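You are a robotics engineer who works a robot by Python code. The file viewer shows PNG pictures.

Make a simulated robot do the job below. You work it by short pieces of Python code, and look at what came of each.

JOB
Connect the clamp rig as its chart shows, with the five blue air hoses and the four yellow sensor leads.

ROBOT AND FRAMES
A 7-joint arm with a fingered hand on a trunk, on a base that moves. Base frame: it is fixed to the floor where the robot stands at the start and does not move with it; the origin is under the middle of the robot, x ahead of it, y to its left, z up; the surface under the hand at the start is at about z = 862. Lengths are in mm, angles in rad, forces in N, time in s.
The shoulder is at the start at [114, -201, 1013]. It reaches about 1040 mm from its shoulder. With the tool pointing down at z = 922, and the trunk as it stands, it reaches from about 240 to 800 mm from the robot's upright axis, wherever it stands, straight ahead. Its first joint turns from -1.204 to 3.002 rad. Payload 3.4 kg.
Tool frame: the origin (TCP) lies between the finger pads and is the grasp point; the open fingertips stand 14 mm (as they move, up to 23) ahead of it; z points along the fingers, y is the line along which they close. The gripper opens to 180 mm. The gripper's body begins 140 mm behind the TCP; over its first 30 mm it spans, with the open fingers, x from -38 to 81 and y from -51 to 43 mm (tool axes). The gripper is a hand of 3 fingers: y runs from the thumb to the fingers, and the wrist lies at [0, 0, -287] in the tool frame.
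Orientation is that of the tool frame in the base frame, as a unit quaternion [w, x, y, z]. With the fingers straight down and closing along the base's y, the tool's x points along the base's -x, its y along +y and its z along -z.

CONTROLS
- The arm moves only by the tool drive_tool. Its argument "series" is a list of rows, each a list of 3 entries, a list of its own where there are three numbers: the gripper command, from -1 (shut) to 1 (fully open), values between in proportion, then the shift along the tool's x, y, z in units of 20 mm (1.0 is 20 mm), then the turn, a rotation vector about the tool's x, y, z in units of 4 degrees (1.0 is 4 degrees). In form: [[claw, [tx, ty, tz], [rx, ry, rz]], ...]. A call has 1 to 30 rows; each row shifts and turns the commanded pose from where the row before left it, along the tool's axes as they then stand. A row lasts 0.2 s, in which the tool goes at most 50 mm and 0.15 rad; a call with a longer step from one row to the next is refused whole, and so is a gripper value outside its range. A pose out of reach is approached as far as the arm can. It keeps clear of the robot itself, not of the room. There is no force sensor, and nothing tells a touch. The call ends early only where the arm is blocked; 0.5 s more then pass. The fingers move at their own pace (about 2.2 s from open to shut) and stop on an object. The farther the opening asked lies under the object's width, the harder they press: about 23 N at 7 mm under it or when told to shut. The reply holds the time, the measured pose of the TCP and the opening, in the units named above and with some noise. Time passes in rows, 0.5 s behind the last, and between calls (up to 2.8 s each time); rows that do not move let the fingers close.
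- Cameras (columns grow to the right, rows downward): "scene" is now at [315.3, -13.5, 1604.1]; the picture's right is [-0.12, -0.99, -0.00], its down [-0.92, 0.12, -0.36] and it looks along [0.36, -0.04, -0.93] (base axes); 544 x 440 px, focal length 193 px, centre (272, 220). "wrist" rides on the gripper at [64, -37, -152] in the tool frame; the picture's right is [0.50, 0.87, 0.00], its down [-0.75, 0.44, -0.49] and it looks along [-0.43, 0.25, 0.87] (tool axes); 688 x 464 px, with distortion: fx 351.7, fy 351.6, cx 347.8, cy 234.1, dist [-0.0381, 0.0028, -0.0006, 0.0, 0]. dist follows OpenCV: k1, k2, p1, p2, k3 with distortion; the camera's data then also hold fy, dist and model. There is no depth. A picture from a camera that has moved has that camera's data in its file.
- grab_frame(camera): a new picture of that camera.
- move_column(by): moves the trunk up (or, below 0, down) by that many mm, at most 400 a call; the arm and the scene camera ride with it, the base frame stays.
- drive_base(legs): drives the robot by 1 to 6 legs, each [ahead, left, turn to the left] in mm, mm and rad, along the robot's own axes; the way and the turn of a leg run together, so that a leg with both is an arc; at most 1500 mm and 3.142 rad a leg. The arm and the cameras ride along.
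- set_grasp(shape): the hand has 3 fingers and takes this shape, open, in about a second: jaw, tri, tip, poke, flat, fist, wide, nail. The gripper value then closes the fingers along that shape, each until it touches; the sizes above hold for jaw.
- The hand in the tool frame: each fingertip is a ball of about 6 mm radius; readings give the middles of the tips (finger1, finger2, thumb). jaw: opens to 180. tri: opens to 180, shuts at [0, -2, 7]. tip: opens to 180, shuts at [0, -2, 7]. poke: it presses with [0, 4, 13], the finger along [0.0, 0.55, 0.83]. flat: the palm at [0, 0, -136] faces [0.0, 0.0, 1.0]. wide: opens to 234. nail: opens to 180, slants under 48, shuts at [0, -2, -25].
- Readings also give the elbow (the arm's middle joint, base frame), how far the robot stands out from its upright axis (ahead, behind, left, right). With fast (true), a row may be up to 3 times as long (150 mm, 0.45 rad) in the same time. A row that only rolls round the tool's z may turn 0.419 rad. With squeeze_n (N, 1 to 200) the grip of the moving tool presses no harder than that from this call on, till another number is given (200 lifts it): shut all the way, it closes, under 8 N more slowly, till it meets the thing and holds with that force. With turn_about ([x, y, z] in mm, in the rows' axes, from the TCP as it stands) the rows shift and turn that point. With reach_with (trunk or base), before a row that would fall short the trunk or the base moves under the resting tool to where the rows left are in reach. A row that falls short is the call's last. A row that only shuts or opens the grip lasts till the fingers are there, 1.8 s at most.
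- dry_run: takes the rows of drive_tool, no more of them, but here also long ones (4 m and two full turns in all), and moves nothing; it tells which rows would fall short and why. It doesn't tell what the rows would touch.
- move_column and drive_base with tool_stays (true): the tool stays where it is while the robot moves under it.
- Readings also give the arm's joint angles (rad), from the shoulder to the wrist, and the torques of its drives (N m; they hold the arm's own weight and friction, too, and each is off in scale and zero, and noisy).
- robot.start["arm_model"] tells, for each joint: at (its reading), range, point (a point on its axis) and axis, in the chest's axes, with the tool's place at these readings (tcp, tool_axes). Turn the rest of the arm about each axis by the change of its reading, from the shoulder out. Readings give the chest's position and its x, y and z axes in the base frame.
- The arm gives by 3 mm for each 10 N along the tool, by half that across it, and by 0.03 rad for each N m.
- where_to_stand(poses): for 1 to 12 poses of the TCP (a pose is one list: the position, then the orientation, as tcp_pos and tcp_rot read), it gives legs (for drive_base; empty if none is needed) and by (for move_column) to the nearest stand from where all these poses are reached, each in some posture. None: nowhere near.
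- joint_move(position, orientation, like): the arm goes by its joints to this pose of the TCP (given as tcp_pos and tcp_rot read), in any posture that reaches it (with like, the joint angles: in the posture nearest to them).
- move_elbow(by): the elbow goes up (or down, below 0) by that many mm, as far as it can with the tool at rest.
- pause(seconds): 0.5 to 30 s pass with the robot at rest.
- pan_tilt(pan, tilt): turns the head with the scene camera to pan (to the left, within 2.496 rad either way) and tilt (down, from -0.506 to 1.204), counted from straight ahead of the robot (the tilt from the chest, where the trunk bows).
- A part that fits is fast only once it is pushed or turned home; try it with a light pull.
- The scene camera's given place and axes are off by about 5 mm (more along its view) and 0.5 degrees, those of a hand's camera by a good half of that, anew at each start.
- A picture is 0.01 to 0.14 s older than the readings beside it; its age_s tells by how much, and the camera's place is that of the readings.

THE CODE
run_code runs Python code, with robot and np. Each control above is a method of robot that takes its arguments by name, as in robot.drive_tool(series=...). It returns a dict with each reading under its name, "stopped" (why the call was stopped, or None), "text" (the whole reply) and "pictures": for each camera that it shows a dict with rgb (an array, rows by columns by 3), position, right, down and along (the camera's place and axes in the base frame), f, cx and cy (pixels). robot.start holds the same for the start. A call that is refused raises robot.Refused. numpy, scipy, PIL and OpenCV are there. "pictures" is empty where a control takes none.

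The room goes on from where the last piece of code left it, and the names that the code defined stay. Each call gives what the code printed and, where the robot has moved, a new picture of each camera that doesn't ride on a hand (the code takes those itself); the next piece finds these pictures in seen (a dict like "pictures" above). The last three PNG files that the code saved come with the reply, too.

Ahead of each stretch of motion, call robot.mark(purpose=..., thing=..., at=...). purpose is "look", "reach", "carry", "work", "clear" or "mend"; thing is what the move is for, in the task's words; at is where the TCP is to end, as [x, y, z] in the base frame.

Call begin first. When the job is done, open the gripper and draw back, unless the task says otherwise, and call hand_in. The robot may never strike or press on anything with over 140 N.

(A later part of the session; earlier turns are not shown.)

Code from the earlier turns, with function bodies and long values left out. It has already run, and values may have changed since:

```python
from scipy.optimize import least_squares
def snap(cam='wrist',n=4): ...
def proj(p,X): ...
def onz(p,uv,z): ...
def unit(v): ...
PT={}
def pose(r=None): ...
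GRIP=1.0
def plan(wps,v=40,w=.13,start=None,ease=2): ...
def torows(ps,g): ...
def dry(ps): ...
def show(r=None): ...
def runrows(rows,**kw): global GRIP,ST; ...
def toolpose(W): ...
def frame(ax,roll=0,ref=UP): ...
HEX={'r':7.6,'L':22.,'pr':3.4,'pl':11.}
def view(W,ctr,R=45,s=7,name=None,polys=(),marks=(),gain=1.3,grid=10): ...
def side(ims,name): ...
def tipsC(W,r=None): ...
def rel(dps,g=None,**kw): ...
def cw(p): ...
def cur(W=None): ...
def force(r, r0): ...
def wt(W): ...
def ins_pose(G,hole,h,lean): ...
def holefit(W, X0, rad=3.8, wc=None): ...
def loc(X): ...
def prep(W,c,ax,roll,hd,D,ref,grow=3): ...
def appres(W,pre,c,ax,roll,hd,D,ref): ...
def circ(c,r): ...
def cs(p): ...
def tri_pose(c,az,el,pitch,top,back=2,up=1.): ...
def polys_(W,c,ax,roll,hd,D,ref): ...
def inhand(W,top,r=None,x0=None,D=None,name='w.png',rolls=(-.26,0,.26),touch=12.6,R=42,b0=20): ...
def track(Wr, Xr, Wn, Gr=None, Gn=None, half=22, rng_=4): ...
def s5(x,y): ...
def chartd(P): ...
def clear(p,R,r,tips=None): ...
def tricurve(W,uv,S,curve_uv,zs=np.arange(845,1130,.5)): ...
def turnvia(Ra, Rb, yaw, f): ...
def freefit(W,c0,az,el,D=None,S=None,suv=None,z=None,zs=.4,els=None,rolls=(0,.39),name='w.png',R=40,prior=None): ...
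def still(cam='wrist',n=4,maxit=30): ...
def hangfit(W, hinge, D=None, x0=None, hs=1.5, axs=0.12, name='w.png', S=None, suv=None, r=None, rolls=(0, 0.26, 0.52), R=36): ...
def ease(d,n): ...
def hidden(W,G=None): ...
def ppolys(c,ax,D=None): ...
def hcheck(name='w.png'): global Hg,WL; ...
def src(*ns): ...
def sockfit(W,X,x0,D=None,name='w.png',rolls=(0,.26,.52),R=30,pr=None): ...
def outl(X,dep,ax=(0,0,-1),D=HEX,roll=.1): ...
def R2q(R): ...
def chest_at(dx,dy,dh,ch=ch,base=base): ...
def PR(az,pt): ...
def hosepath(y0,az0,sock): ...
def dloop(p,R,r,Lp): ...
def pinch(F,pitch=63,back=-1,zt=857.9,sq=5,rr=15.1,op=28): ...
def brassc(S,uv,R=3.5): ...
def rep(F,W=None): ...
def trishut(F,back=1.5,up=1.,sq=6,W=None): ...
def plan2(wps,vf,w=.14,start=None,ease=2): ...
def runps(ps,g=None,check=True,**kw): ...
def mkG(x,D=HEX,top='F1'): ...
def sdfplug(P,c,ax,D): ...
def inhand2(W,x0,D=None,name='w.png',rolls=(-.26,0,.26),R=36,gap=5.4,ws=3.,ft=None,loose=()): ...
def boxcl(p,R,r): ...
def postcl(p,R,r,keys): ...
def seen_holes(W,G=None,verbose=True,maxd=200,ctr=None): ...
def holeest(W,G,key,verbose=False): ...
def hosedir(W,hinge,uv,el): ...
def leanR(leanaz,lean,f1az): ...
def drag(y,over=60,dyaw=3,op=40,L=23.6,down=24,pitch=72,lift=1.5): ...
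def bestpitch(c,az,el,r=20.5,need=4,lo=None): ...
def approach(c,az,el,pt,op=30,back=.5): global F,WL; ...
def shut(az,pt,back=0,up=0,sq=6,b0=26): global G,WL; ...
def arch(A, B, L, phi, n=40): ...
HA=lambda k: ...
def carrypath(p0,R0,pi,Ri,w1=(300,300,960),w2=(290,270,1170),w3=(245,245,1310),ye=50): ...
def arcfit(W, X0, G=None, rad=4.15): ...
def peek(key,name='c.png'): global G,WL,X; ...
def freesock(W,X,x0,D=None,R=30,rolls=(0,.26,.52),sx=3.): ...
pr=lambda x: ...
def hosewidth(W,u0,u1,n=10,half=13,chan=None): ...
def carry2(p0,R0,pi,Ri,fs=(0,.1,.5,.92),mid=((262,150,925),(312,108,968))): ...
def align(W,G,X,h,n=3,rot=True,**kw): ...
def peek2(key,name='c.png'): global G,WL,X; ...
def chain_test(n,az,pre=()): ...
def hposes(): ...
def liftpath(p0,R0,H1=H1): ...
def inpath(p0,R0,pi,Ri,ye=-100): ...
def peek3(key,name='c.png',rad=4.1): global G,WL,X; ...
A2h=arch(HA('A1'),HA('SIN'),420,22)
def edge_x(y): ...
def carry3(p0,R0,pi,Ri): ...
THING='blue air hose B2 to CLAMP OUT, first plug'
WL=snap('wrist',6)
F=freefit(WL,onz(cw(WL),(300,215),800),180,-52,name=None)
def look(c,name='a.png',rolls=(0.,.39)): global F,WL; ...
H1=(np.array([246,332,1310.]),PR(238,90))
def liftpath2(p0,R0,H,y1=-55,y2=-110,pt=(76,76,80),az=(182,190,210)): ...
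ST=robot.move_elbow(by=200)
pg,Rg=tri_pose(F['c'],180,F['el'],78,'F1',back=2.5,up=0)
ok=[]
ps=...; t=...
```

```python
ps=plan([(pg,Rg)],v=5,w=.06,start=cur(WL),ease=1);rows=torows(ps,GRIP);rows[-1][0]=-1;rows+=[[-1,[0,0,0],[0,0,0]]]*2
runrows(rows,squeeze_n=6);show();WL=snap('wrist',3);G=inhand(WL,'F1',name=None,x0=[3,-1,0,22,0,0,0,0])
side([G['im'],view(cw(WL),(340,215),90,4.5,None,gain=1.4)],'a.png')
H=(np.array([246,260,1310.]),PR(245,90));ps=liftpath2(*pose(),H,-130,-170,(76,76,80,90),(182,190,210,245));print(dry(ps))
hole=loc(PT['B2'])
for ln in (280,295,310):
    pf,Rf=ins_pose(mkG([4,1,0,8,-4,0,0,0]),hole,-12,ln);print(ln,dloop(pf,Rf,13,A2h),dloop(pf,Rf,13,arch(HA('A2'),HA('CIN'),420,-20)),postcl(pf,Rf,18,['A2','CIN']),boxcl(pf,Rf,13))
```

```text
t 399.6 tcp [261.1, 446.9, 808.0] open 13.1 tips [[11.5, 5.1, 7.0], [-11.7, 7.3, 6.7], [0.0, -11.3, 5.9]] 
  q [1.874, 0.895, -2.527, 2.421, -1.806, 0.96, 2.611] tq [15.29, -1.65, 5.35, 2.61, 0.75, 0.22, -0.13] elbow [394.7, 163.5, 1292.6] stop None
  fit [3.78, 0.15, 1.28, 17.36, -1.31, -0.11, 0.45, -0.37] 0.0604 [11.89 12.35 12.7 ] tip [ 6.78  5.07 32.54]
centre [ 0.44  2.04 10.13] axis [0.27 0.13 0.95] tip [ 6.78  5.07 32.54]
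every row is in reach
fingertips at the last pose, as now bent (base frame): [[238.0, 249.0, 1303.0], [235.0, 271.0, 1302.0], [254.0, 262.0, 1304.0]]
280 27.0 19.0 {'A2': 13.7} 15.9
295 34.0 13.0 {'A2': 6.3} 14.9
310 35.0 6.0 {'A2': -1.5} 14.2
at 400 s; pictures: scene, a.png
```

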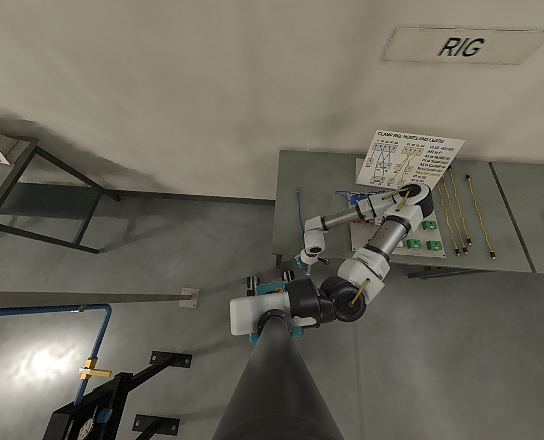

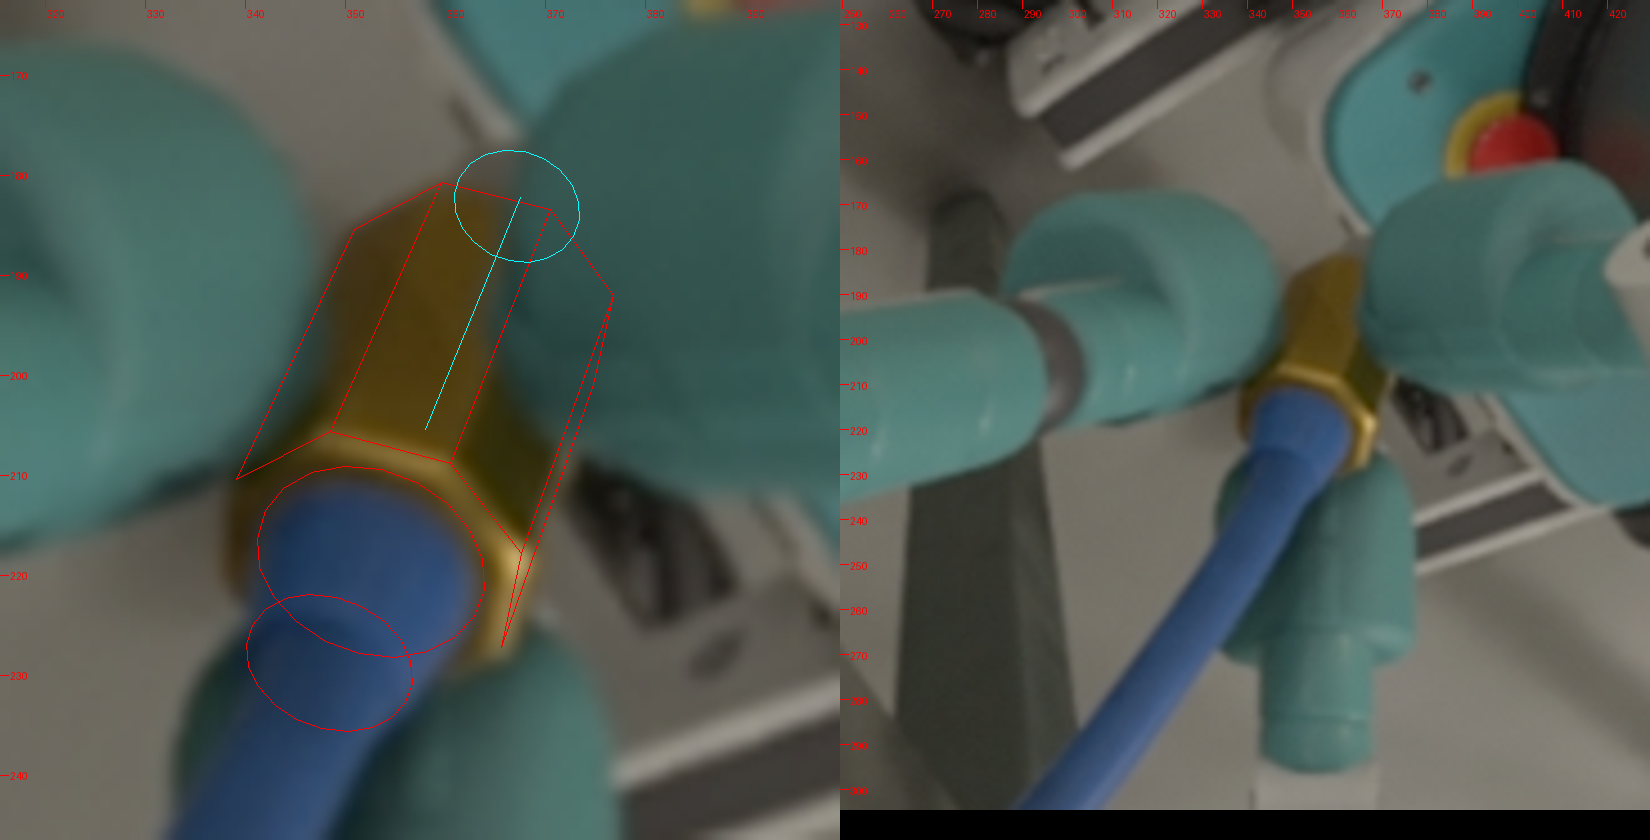

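```python
lean=290;G2=mkG([4,1,0.5,10,-4,0,0,0]);pi,Ri=ins_pose(G2,hole,21,lean)
robot.mark(purpose='carry',thing=THING,at=pi.tolist())
rows=torows(ps,-1);runrows(rows,squeeze_n=12);show()
assert ST['opening']>8 and not ST['stopped'] and ST['tcp_pos'][2]>1295
hd=ST['robot x, y, heading'][2];dy=-240
ST=robot.drive_base(legs=[[dy*np.sin(hd),dy*np.cos(hd),0]]);show();print(ST['robot x, y, heading'],ST['chest position'])
p2=inpath(*pose(),pi,Ri,ye=-112);t=dry(p2+[ins_pose(G2,hole,-26,lean)]);print(len(p2),t)
if t.startswith('every') and not ST['stopped']:
    runps(p2,check=False)
WL=snap('wrist',3);S=snap('scene',2);G=inhand(WL,'F1',name=None,x0=[4,1,0.5,10,-4,-.1,0,0]);a,Ra=toolpose(WL);print(a+Ra@G['tip']-hole,Ra@G['ax'])
side([G['im'],view(cw(WL),(340,215),140,3,None,gain=1.4,polys=[(circ(loc(PT[k]),4.1),'yellow') for k in('B2','COUT')])],'a.png')
view(cs(S),np.array([450,0,900.]),50,9,'b.png',gain=1.4)
```

```text
t 405.8 tcp [243.3, 259.9, 1310.4] open 13.9 tips [[8.5, 5.4, 6.0], [-10.9, 7.8, 7.0], [0.0, -9.5, 5.7]] 
  q [0.939, 2.316, -0.192, 2.046, -0.728, 2.002, 0.265] tq [-3.05, 9.14, 5.39, -6.34, 0.7, 0.19, -0.12] elbow [-37.7, 119.5, 1429.5] stop None
t 408.3 tcp [246.0, 21.8, 1309.6] open 13.5 tips [[8.0, 6.6, 5.8], [-11.9, 5.9, 7.6], [0.0, -9.5, 5.7]] 
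  q [0.941, 2.314, -0.194, 2.044, -0.728, 2.002, 0.264] tq [-3.08, 9.86, 5.72, -5.94, 0.71, 0.18, -0.14] elbow [-35.2, -124.2, 1429.0] stop None
[62.6, 379.5, 0.115] [72.5, 373.6, 1246.0]
25 every row is in reach
fingertips at the last pose, as now bent (base frame): [[612.0, -28.0, 898.0], [597.0, -15.0, 900.0], [616.0, -10.0, 899.0]]
t 414.6 tcp [612.1, -20.2, 953.3] open 12.7 tips [[10.2, 3.5, 5.6], [-10.7, 7.5, 6.9], [-0.1, -8.7, 5.7]] 
  q [1.107, 1.21, -0.937, 1.34, -1.62, 1.782, -0.672] tq [17.59, 9.83, 9.83, 0.78, 1.01, 0.2, -0.13] elbow [300.8, -145.5, 1194.5] stop None
  rows 24 err [ 0.52 -5.53  1.72] [-0.18 -0.16 -0.17]
  fit [4.93, -0.18, 1.74, 11.93, -6.2, 0.23, 0.02, 0.09] 0.0619 [11.34 10.78 10.94] tip [ 5.38  2.44 33.94]
centre [-0.07  2.22 11.09] axis [0.23 0.01 0.97] tip [ 5.38  2.44 33.94]
[ 0.29 -4.92 21.19] [ 0.05 -0.02 -1.  ]
at 415 s; pictures: scene, a.png, b.png
```

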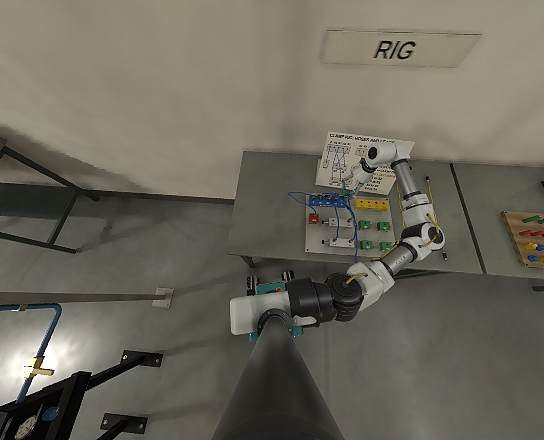

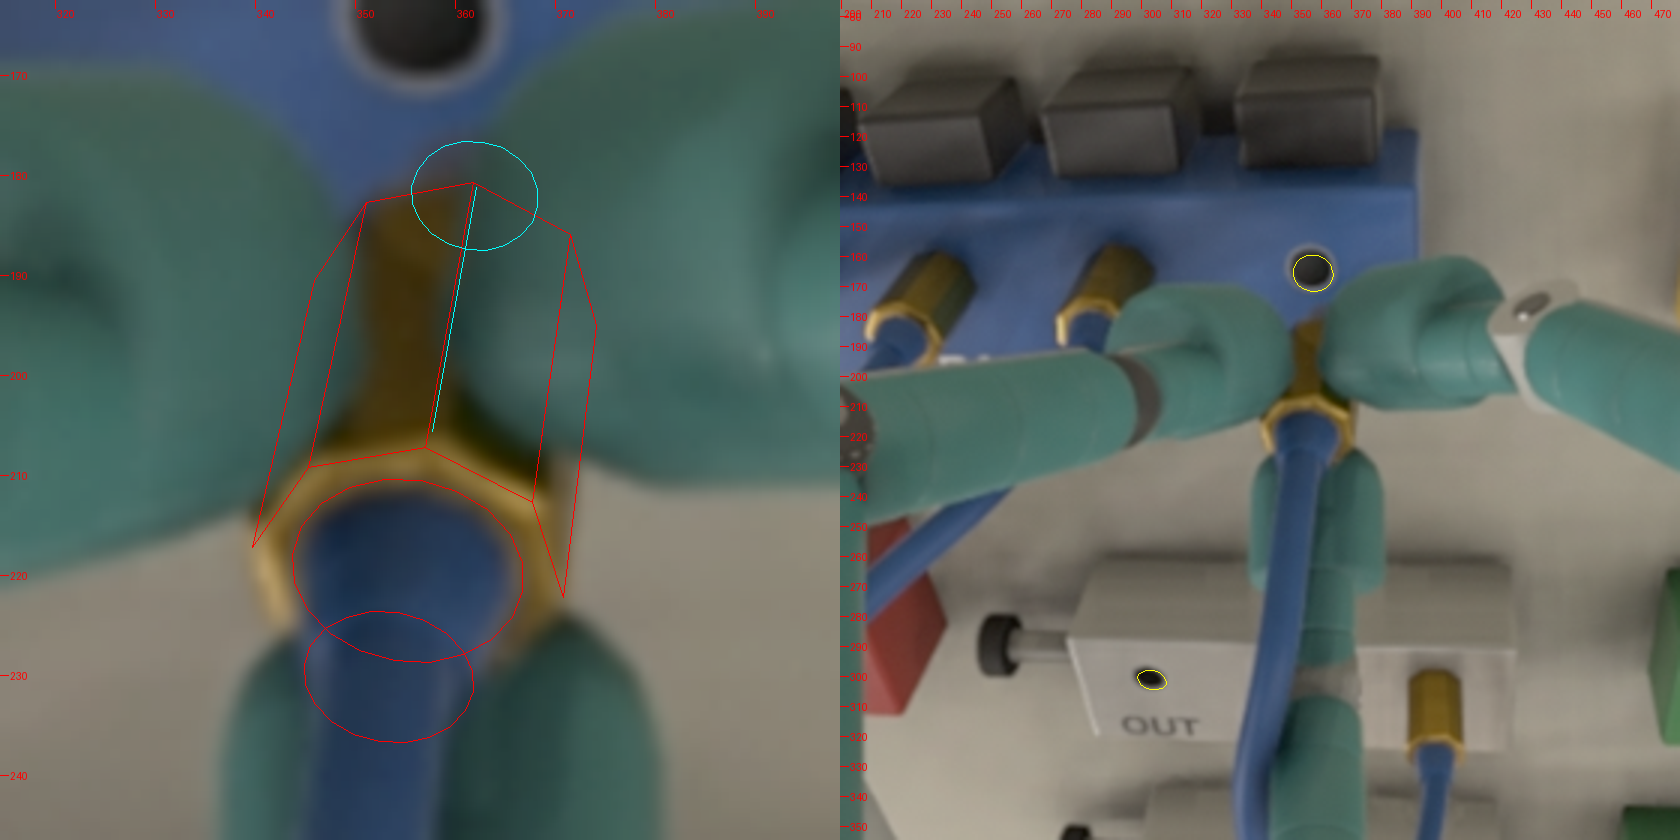

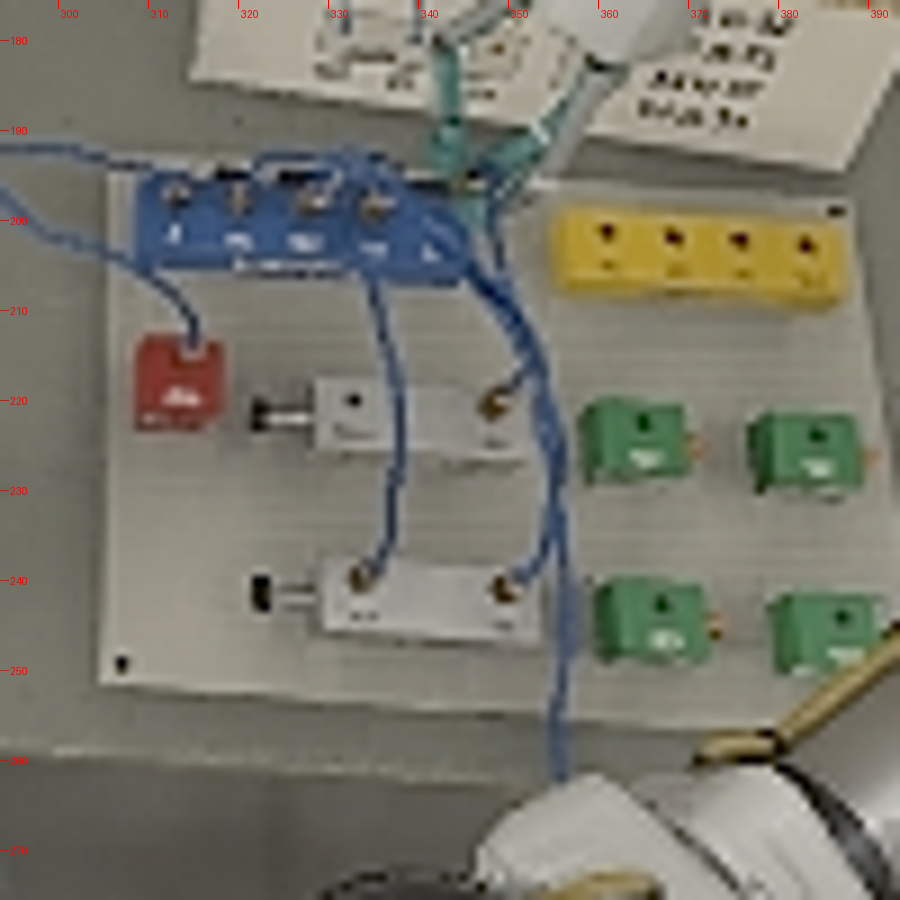

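```python
Xh,r_,n_,u_=holefit(WL,hole,4.1);print(Xh-hole,r_,n_);Wh,Gh=WL,G
robot.mark(purpose='work',thing=THING,at=ins_pose(G,hole,-12,lean)[0].tolist())
align(WL,G,Xh,3.2,n=4,squeeze_n=16);Rh=ST;e=peek3('B2');print(e)
```

```text
[1.23 0.2  0.  ] 4.065984869421469 36
t 416.4 tcp [613.6, -16.1, 933.7] open 12.9 tips [[11.3, 2.2, 6.4], [-8.0, 10.1, 7.2], [0.5, -8.1, 5.1]] 
  q [1.1, 1.166, -0.953, 1.271, -1.621, 1.798, -0.696] tq [18.22, 9.72, 9.38, 1.28, 0.88, 0.24, -0.07] elbow [313.1, -140.2, 1181.8] stop None
  fit [3.8, -0.34, 1.97, 5.87, -8.03, 0.09, -0.1, 0.11] 0.0742 [11.19 10.72 11.11] tip [ 4.31  1.   33.43]
centre [ 0.61  2.65 10.29] axis [ 0.16 -0.07  0.99] tip [ 4.31  1.   33.43]
  holes {'COUT': [1.9, -0.3], 'X1': [1.2, -1.0], 'X2': [1.2, -1.1]}
track [ 1.98 -0.55] holes [ 1.59 -0.6 ] foot [1.23 1.76] 
height 3.8 3.5 axis [-0.01  0.11 -0.99] F [0. 0. 0.]
[-0.36  2.36  0.  ]
at 417 s; pictures: scene, c.png
```

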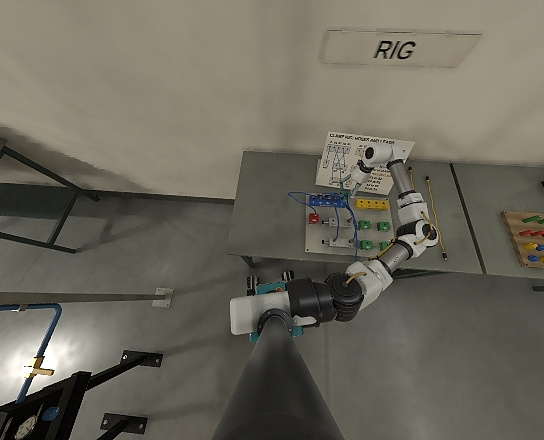

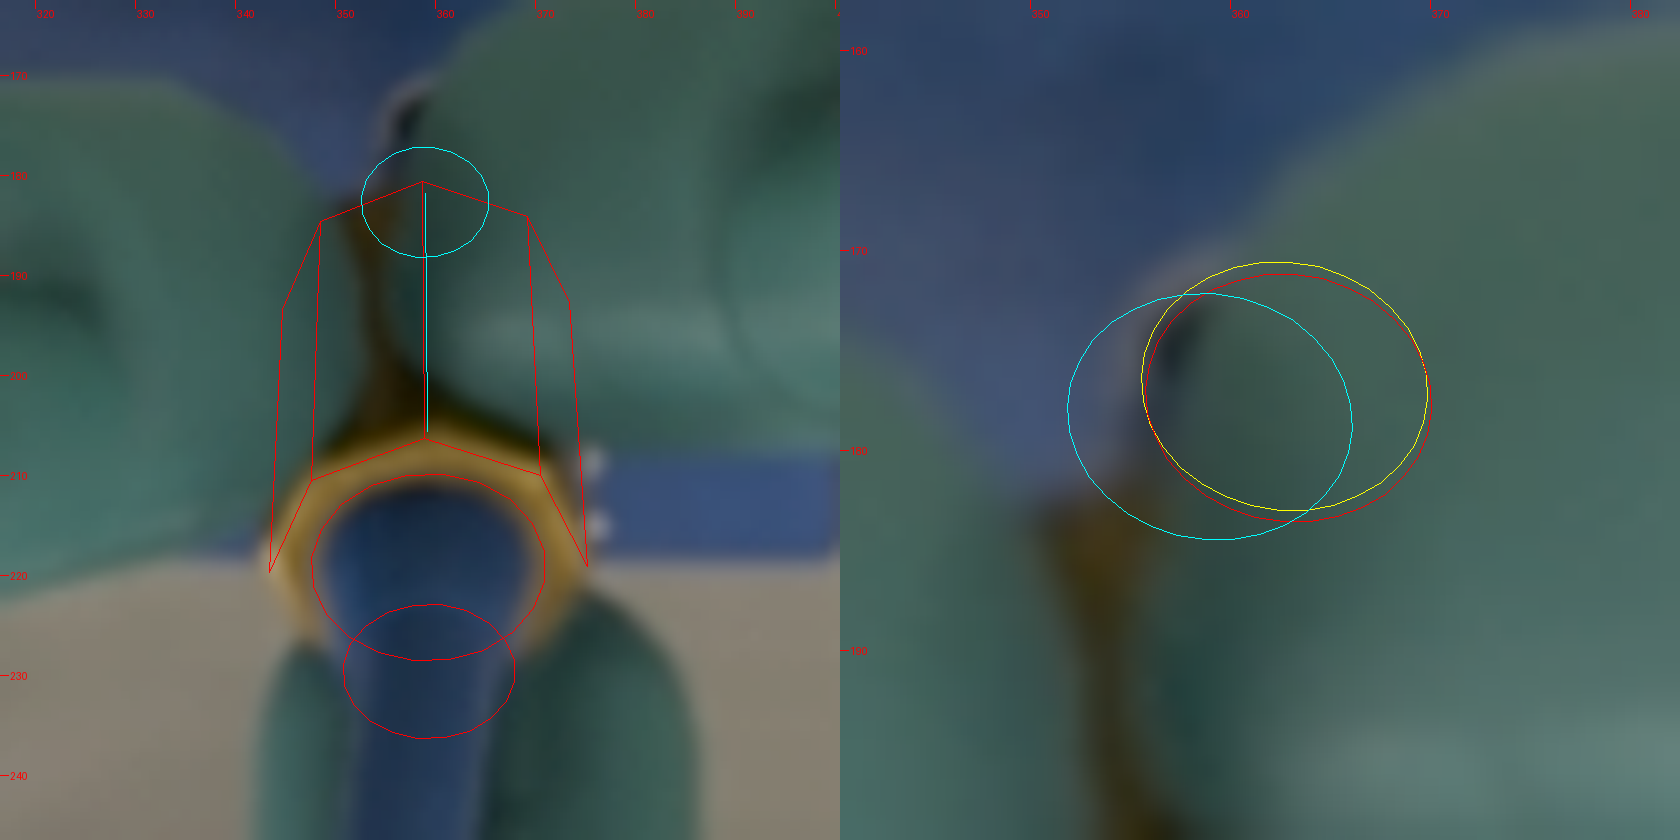

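```python
Wp=WL;WL=snap('wrist',3)
for x0 in ([3.8,-.34,1.97,5.87,-8.03,.09,0,0],[4.5,-.2,1.7,10,-7,.09,0,0]):
    G=inhand(WL,'F1',name=None,x0=x0)
side([view(wt(Wp),(358,205),42,10,None,gain=1.8),view(wt(WL),(358,205),42,10,None,gain=1.8)],'a.png');G['im'].save('b.png')
a,Ra=toolpose(WL);print(Ra@G['ax'],a+Ra@G['tip']-hole)
```

```text
fit [8.31, 0.23, 1.99, -19.24, -15.3, 0.58, -0.49, -0.49] 0.033 [10.72 10.93 11.05] tip [-4.05 -9.17 35.82]
centre [-0.68 -0.07 14.42] axis [-0.14 -0.39  0.91] tip [-4.05 -9.17 35.82]
  fit [9.22, 0.46, 1.98, -16.1, -14.65, 0.05, -0.2, -0.57] 0.0396 [10.59 11.02 11.24] tip [-2.76 -8.3  37.28]
centre [-0.27 -0.01 15.45] axis [-0.11 -0.35  0.93] tip [-2.76 -8.3  37.28]
[-0.01  0.48 -0.88] [ 1.36 13.61  1.89]
at 417 s; pictures: a.png, b.png
```

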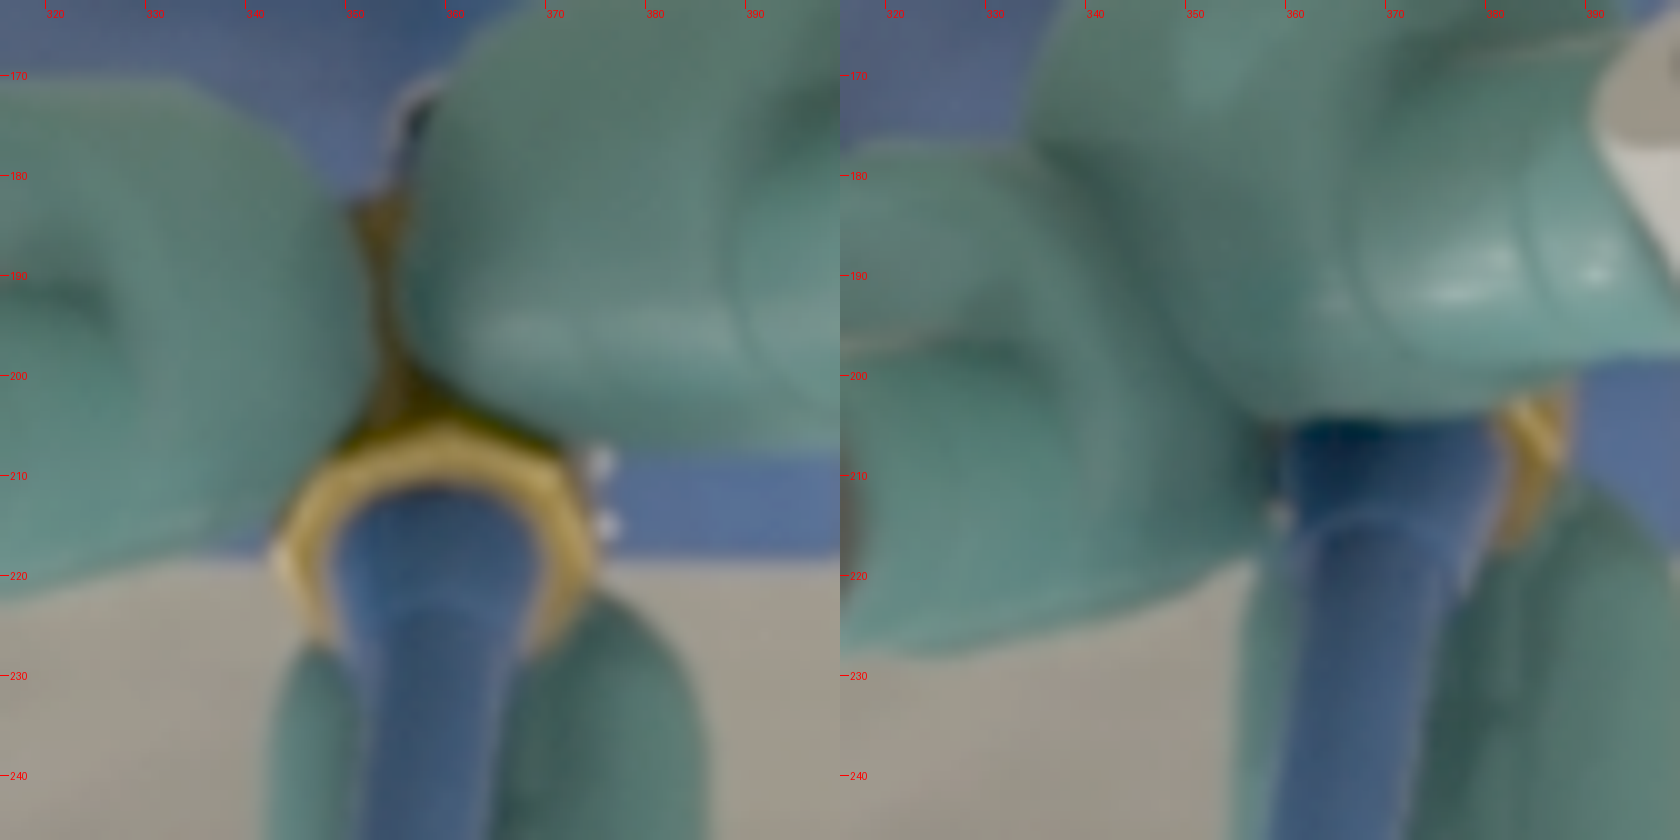

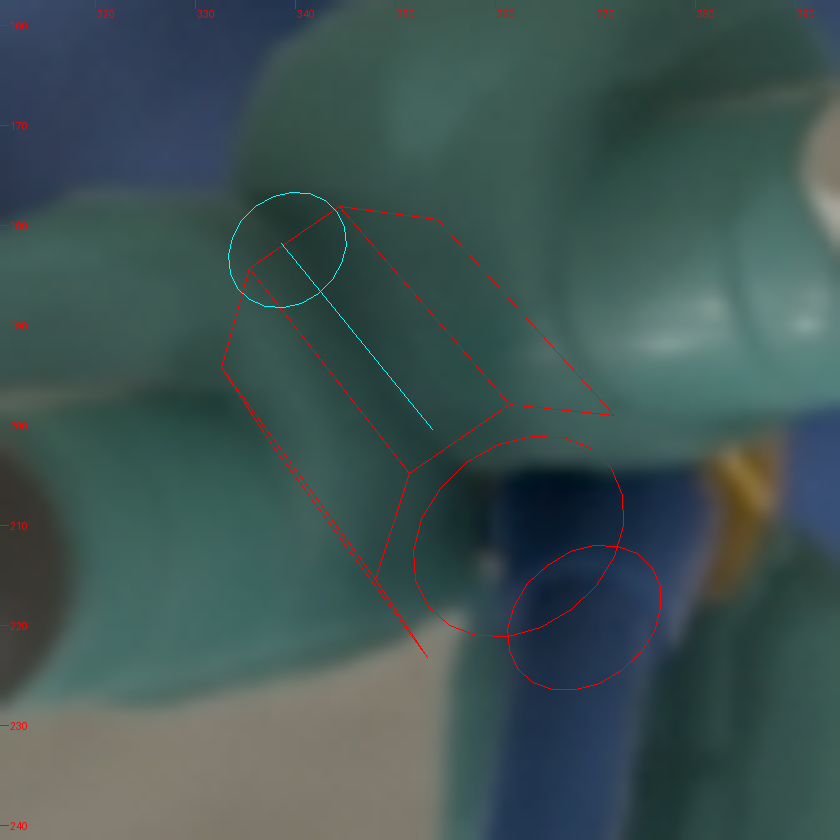

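```python
WL=snap('wrist',1);S=snap('scene',1)
view(cw(WL),(360,215),120,4,'a.png',gain=1.5);view(cs(S),np.array([560,-20,900.]),30,14,'b.png',gain=1.4)
r=robot.dry_run(series=[[-1,[0,0,0],[0,0,0]]]);print(r['text'])
```

```text
every row is in reach
fingertips at the last pose, as now bent (base frame): [[625.0, -11.0, 929.0], [606.0, -25.0, 929.0], [614.0, -12.0, 930.0]]
at 417 s; pictures: scene, a.png, b.png
```

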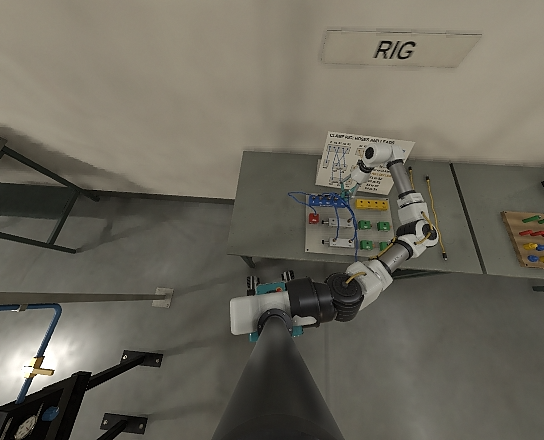

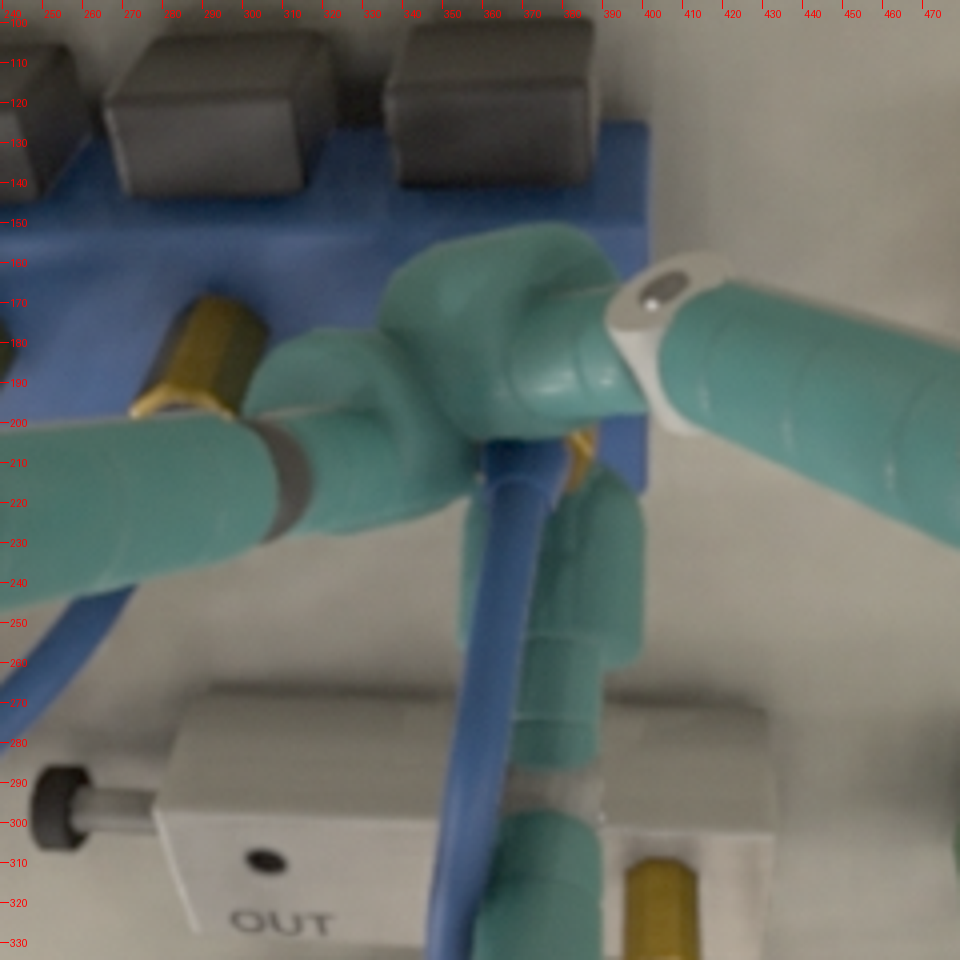

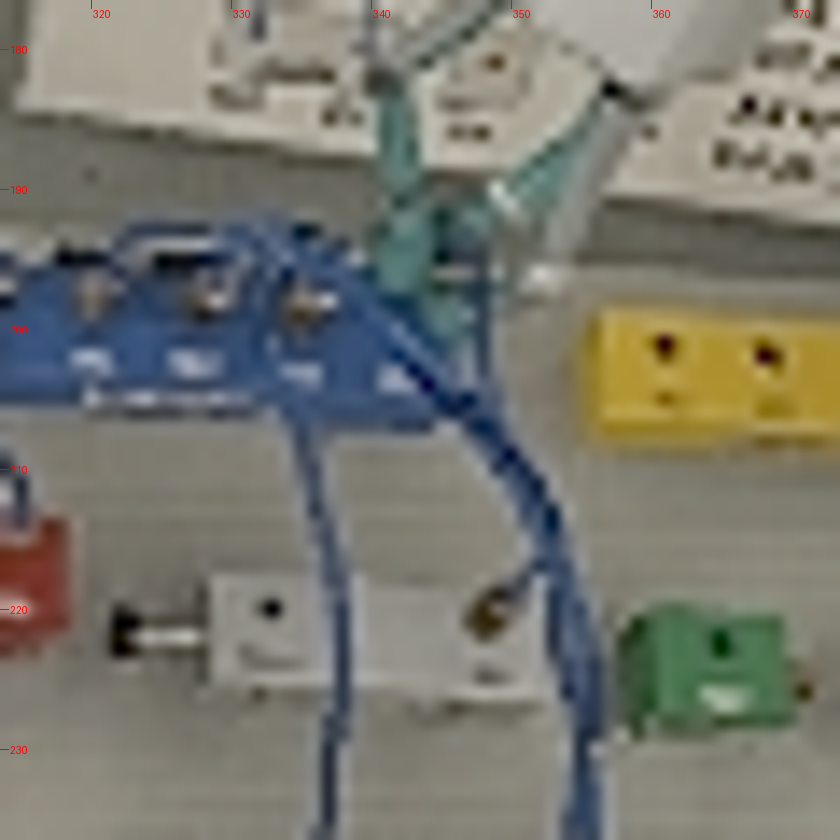

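```python
import re
WL=snap('wrist',12);a,Ra=toolpose(WL)
# finer fingertip readings by dithering the dry run
T=[];rng=np.random.default_rng(0);p_,R_=pose()
for i in range(12):
    d=rng.uniform(-1,1,3);t=robot.dry_run(series=[[-1,(R_.T@d/20).tolist(),[0,0,0]]])['text'];T.append(np.array(eval(re.search(r'\[\[.*\]\]',t).group(0)))-d)
T=np.mean(T,0);print(T.round(2),a,p_)
view(wt(WL),(372,215),25,17,'a.png',gain=1.8,grid=5)
```

```text
[[625.47 -11.43 929.08]
 [605.81 -25.02 929.49]
 [613.89 -12.43 929.91]] [614.79 -15.28 934.16] [613.6 -16.1 933.7]
at 417 s; pictures: scene, a.png
```

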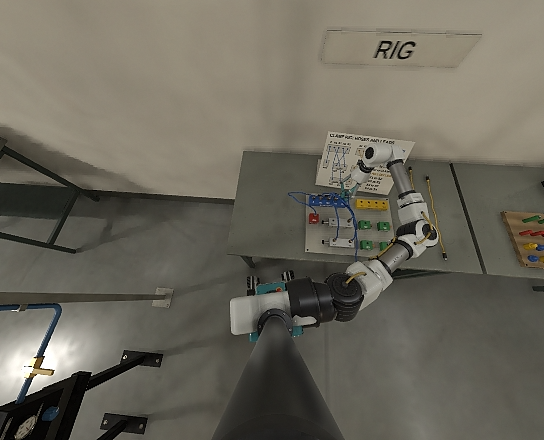

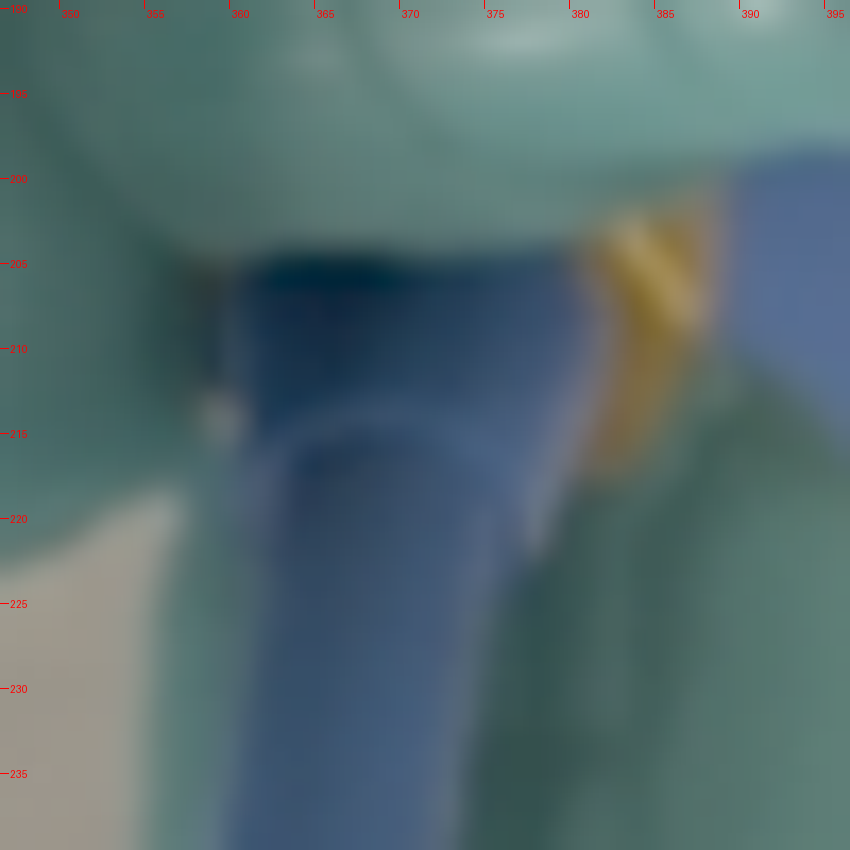

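```python
ftT=(T-p_)@R_;print(ftT.round(1));ftW=ftT@Ra.T+a;Wc=cw(WL);ref=np.array([1.,0,0])
def un(x):
    ax=unit([x[3],x[4],-1]);u,v=frame(ax,0,ref);return x[:3]+ax*HEX['L']/2,ax,x[5],unit(-ax+x[6]*u+x[7]*v),HEX,ref
def f(x,pre,w=2.):
    c,ax=un(x)[:2];d=np.linalg.norm(np.cross(ftW-c,ax),axis=1);e=appres(Wc,pre,*un(x));e=e/np.sqrt(1+(e/1.2)**2)**.5
    return np.r_[e,(d[1:]-11)*w,min(0,d[0]-11)*w,x[6:8]*.7,(x[2]-935)/2.]
res=[]
for tx,ty in ((0,0),(.1,-.1),(0,-.15),(.1,.05)):
  for ro in (0,.26,.52):
    x=np.r_[onz(Wc,(371.5,209),935),tx,ty,ro,0,0]
    for k in range(3):
        pre=prep(Wc,*un(x));sol=least_squares(f,x,args=(pre,),x_scale=[1,1,1,.05,.05,.1,.1,.1],max_nfev=12);x=sol.x
    c,ax=un(x)[:2];res.append((sol.cost/len(sol.fun),x));print(round(res[-1][0],4),x.round(2),'tip',(c+ax*(HEX['L']/2+HEX['pl'])-hole).round(1),np.linalg.norm(np.cross(ftW-c,ax),axis=1).round(1))
res.sort(key=lambda r:r[0]);x=res[0][1]
view(Wc,(372,205),35,12,'a.png',gain=1.8,polys=polys_(Wc,*un(x)),marks=[tuple(proj(Wc,t))+('yellow',) for t in ftW])
```

```text
[[  7.  -11.2   3.2]
 [  0.7  11.9   4.1]
 [ -1.2  -3.    4.2]]
0.0309 [616.89 -23.76 935.49  -0.    -0.05  -0.19  -0.13   0.07] tip [  6.5 -10.3   3.6] [16.6  9.9 12.5]
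0.0309 [616.89 -23.76 935.49  -0.    -0.05   0.6   -0.13   0.07] tip [  6.5 -10.3   3.6] [16.6  9.9 12.5]
0.0309 [616.89 -23.76 935.49  -0.    -0.05   0.6   -0.12   0.07] tip [  6.5 -10.3   3.6] [16.6  9.9 12.5]
0.0309 [616.9  -23.76 935.51   0.    -0.05  -0.19  -0.13   0.07] tip [  6.6 -10.4   3.6] [16.6  9.9 12.5]
0.0309 [616.9  -23.76 935.51   0.    -0.05  -0.19  -0.13   0.07] tip [  6.6 -10.4   3.6] [16.6  9.9 12.5]
0.0309 [616.9  -23.76 935.51   0.    -0.05   0.6   -0.1    0.08] tip [  6.6 -10.4   3.6] [16.6  9.9 12.5]
0.0309 [616.89 -23.76 935.49  -0.    -0.05  -0.19  -0.12   0.07] tip [  6.5 -10.3   3.6] [16.6  9.9 12.5]
0.0309 [616.9  -23.76 935.51   0.    -0.05  -0.19  -0.13   0.07] tip [  6.6 -10.4   3.6] [16.6  9.9 12.5]
0.0309 [616.9  -23.76 935.51   0.    -0.05   0.6   -0.14   0.07] tip [  6.6 -10.4   3.6] [16.6  9.9 12.5]
0.0309 [616.89 -23.76 935.49  -0.    -0.05  -0.19  -0.13   0.07] tip [  6.5 -10.3   3.6] [16.6  9.9 12.5]
0.0309 [616.9  -23.76 935.51   0.    -0.05   0.6   -0.13   0.07] tip [  6.6 -10.4   3.6] [16.6  9.9 12.5]
0.0309 [616.89 -23.76 935.49  -0.    -0.05   0.6   -0.17   0.06] tip [  6.5 -10.3   3.6] [16.6  9.9 12.5]
at 417 s; pictures: a.png
```

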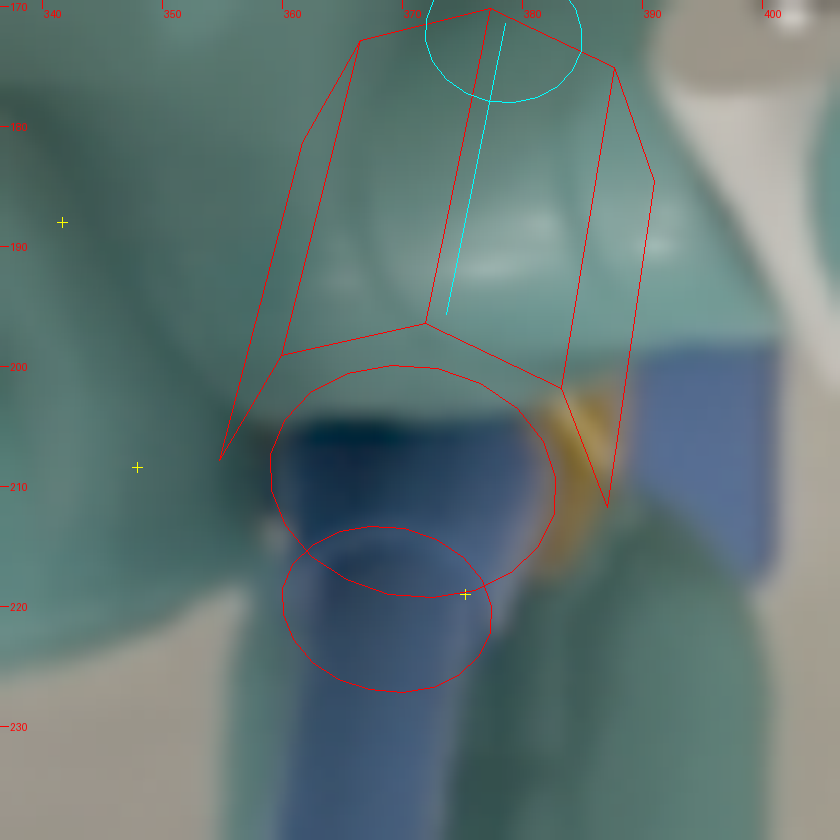

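```python
c,ax=un(x)[:2];G=dict(c=Ra.T@(c-a),ax=Ra.T@ax,tip=Ra.T@(c+ax*(HEX['L']/2+HEX['pl'])-a),D=HEX,top='F1',x=None)
W1=WL;Xh=hole+[1.7,-.55,0];Wh,Gh=WL,G
align(WL,G,Xh,2.5,n=3);Rh=ST
WL=snap('wrist',4);X=holeest(WL,G,'B2');X2=track(Wh,Xh,WL,Gh,G);a,Ra=toolpose(WL);print(a+Ra@G['tip']-hole,X-hole,X2-hole,Ra@G['ax'])
side([view(wt(W1),(372,205),42,10,None,gain=1.8),view(wt(WL),(372,205),42,10,None,gain=1.8)],'a.png')
```

```text
t 418.4 tcp [608.2, -7.3, 933.1] open 2.5 tips [[8.0, -9.9, 4.1], [2.4, 12.9, 4.6], [-0.1, -1.7, 5.0]] 
  q [1.075, 1.176, -0.941, 1.278, -1.574, 1.782, -0.703] tq [18.03, 10.33, 9.61, 1.14, 1.03, 0.31, -0.16] elbow [307.7, -140.0, 1183.1] stop None
  holes {'COUT': [-1.1, 1.7], 'X1': [-1.2, 0.6]}
[-0.08  0.33  3.16] [-1.18  1.35  0.  ] [-0.8   0.95  0.  ] [-0. -0. -1.]
at 418 s; pictures: scene, a.png
```

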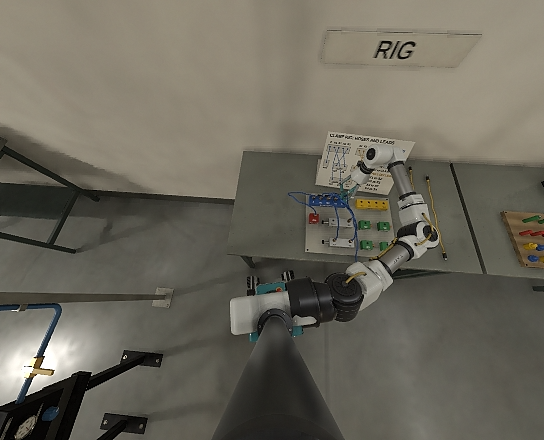

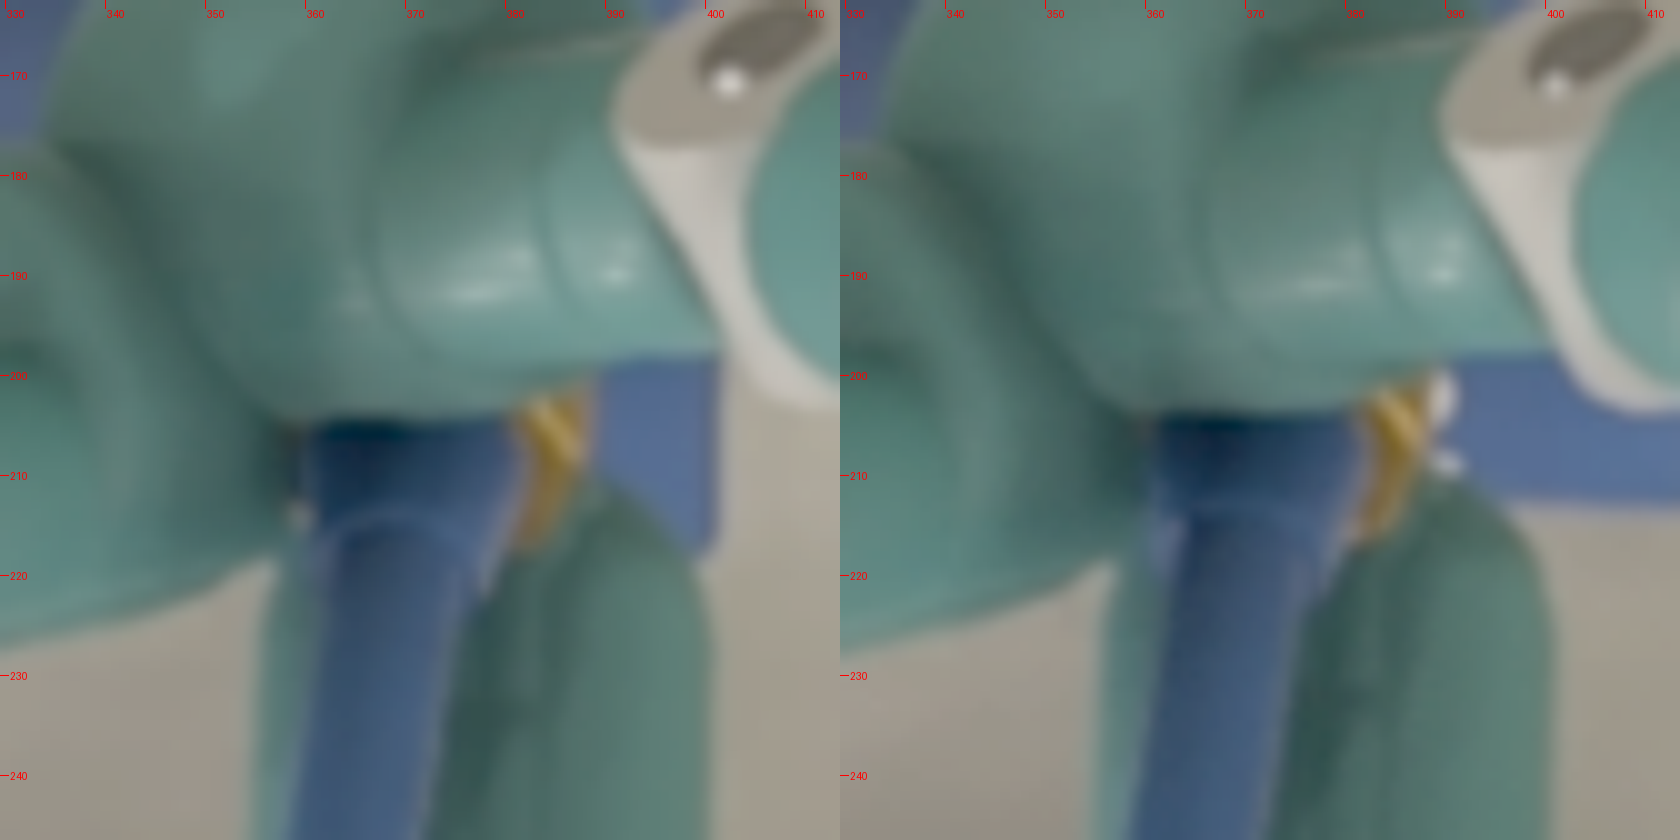

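```python
W1=WL;Wh,Xh=WL,hole+[-.9,1.05,0]
rel([[-.8,.7,-1.5],[0,0,-3],[0,0,-2.5]])
def refit(x,W):
    global Wc,ftW
    a,Ra=toolpose(W);Wc=cw(W);ftW=tipsC(W);c=a+Ra@G['c'];ax=Ra@G['ax'];r0=c-ax*HEX['L']/2;x=np.r_[r0,ax[:2]/-ax[2],x[5:]]
    def f(x,pre,w=2.):
        c,ax=un(x)[:2];e=appres(Wc,pre,*un(x));e=e/np.sqrt(1+(e/1.2)**2)**.5
        return np.r_[e,x[6:8]*.7,(x[2]-r0[2])/.5]
    for k in range(3):
        pre=prep(Wc,*un(x));sol=least_squares(f,x,args=(pre,),x_scale=[1,1,1,.05,.05,.1,.1,.1],max_nfev=12);x=sol.x
    c,ax=un(x)[:2];print(x.round(2),'moved',(x[:3]-r0).round(1),'tip',(c+ax*(HEX['L']/2+HEX['pl'])-hole).round(1));return x
WL=snap('wrist',4);x1=refit(x,W1);x2=refit(x,WL);X2=track(Wh,Xh,WL,Gh,G);print(X2-hole,force(ST,Rh))
side([view(wt(W1),(372,205),42,10,None,gain=1.8),view(wt(WL),(372,205),42,10,None,gain=1.8)],'a.png')
```

```text
t 419.6 tcp [606.4, -6.3, 927.9] open 0.0 tips [[-1.4, -12.7, 1.5], [14.7, 4.2, 0.1], [-0.3, 5.9, 1.8]] 
  q [1.061, 1.178, -0.942, 1.281, -1.574, 1.766, -0.703] tq [18.59, 10.01, 9.79, 0.98, 1.02, 0.18, -0.12] elbow [307.7, -140.1, 1181.5] stop None
[608.73 -14.91 934.72  -0.42   0.06   0.49   0.03   0.12] moved [-1.6 -0.1 -0.4] tip [-15.4   2.1   5.6]
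[607.39 -17.41 926.02   0.1    0.2    0.61   0.73  -0.07] moved [-3.  -1.3 -0.1] tip [ 0.4  4.7 -5.1]
[ 1.1  -2.45  0.  ] [-0.6   0.   -0.28]
at 420 s; pictures: scene, a.png
```

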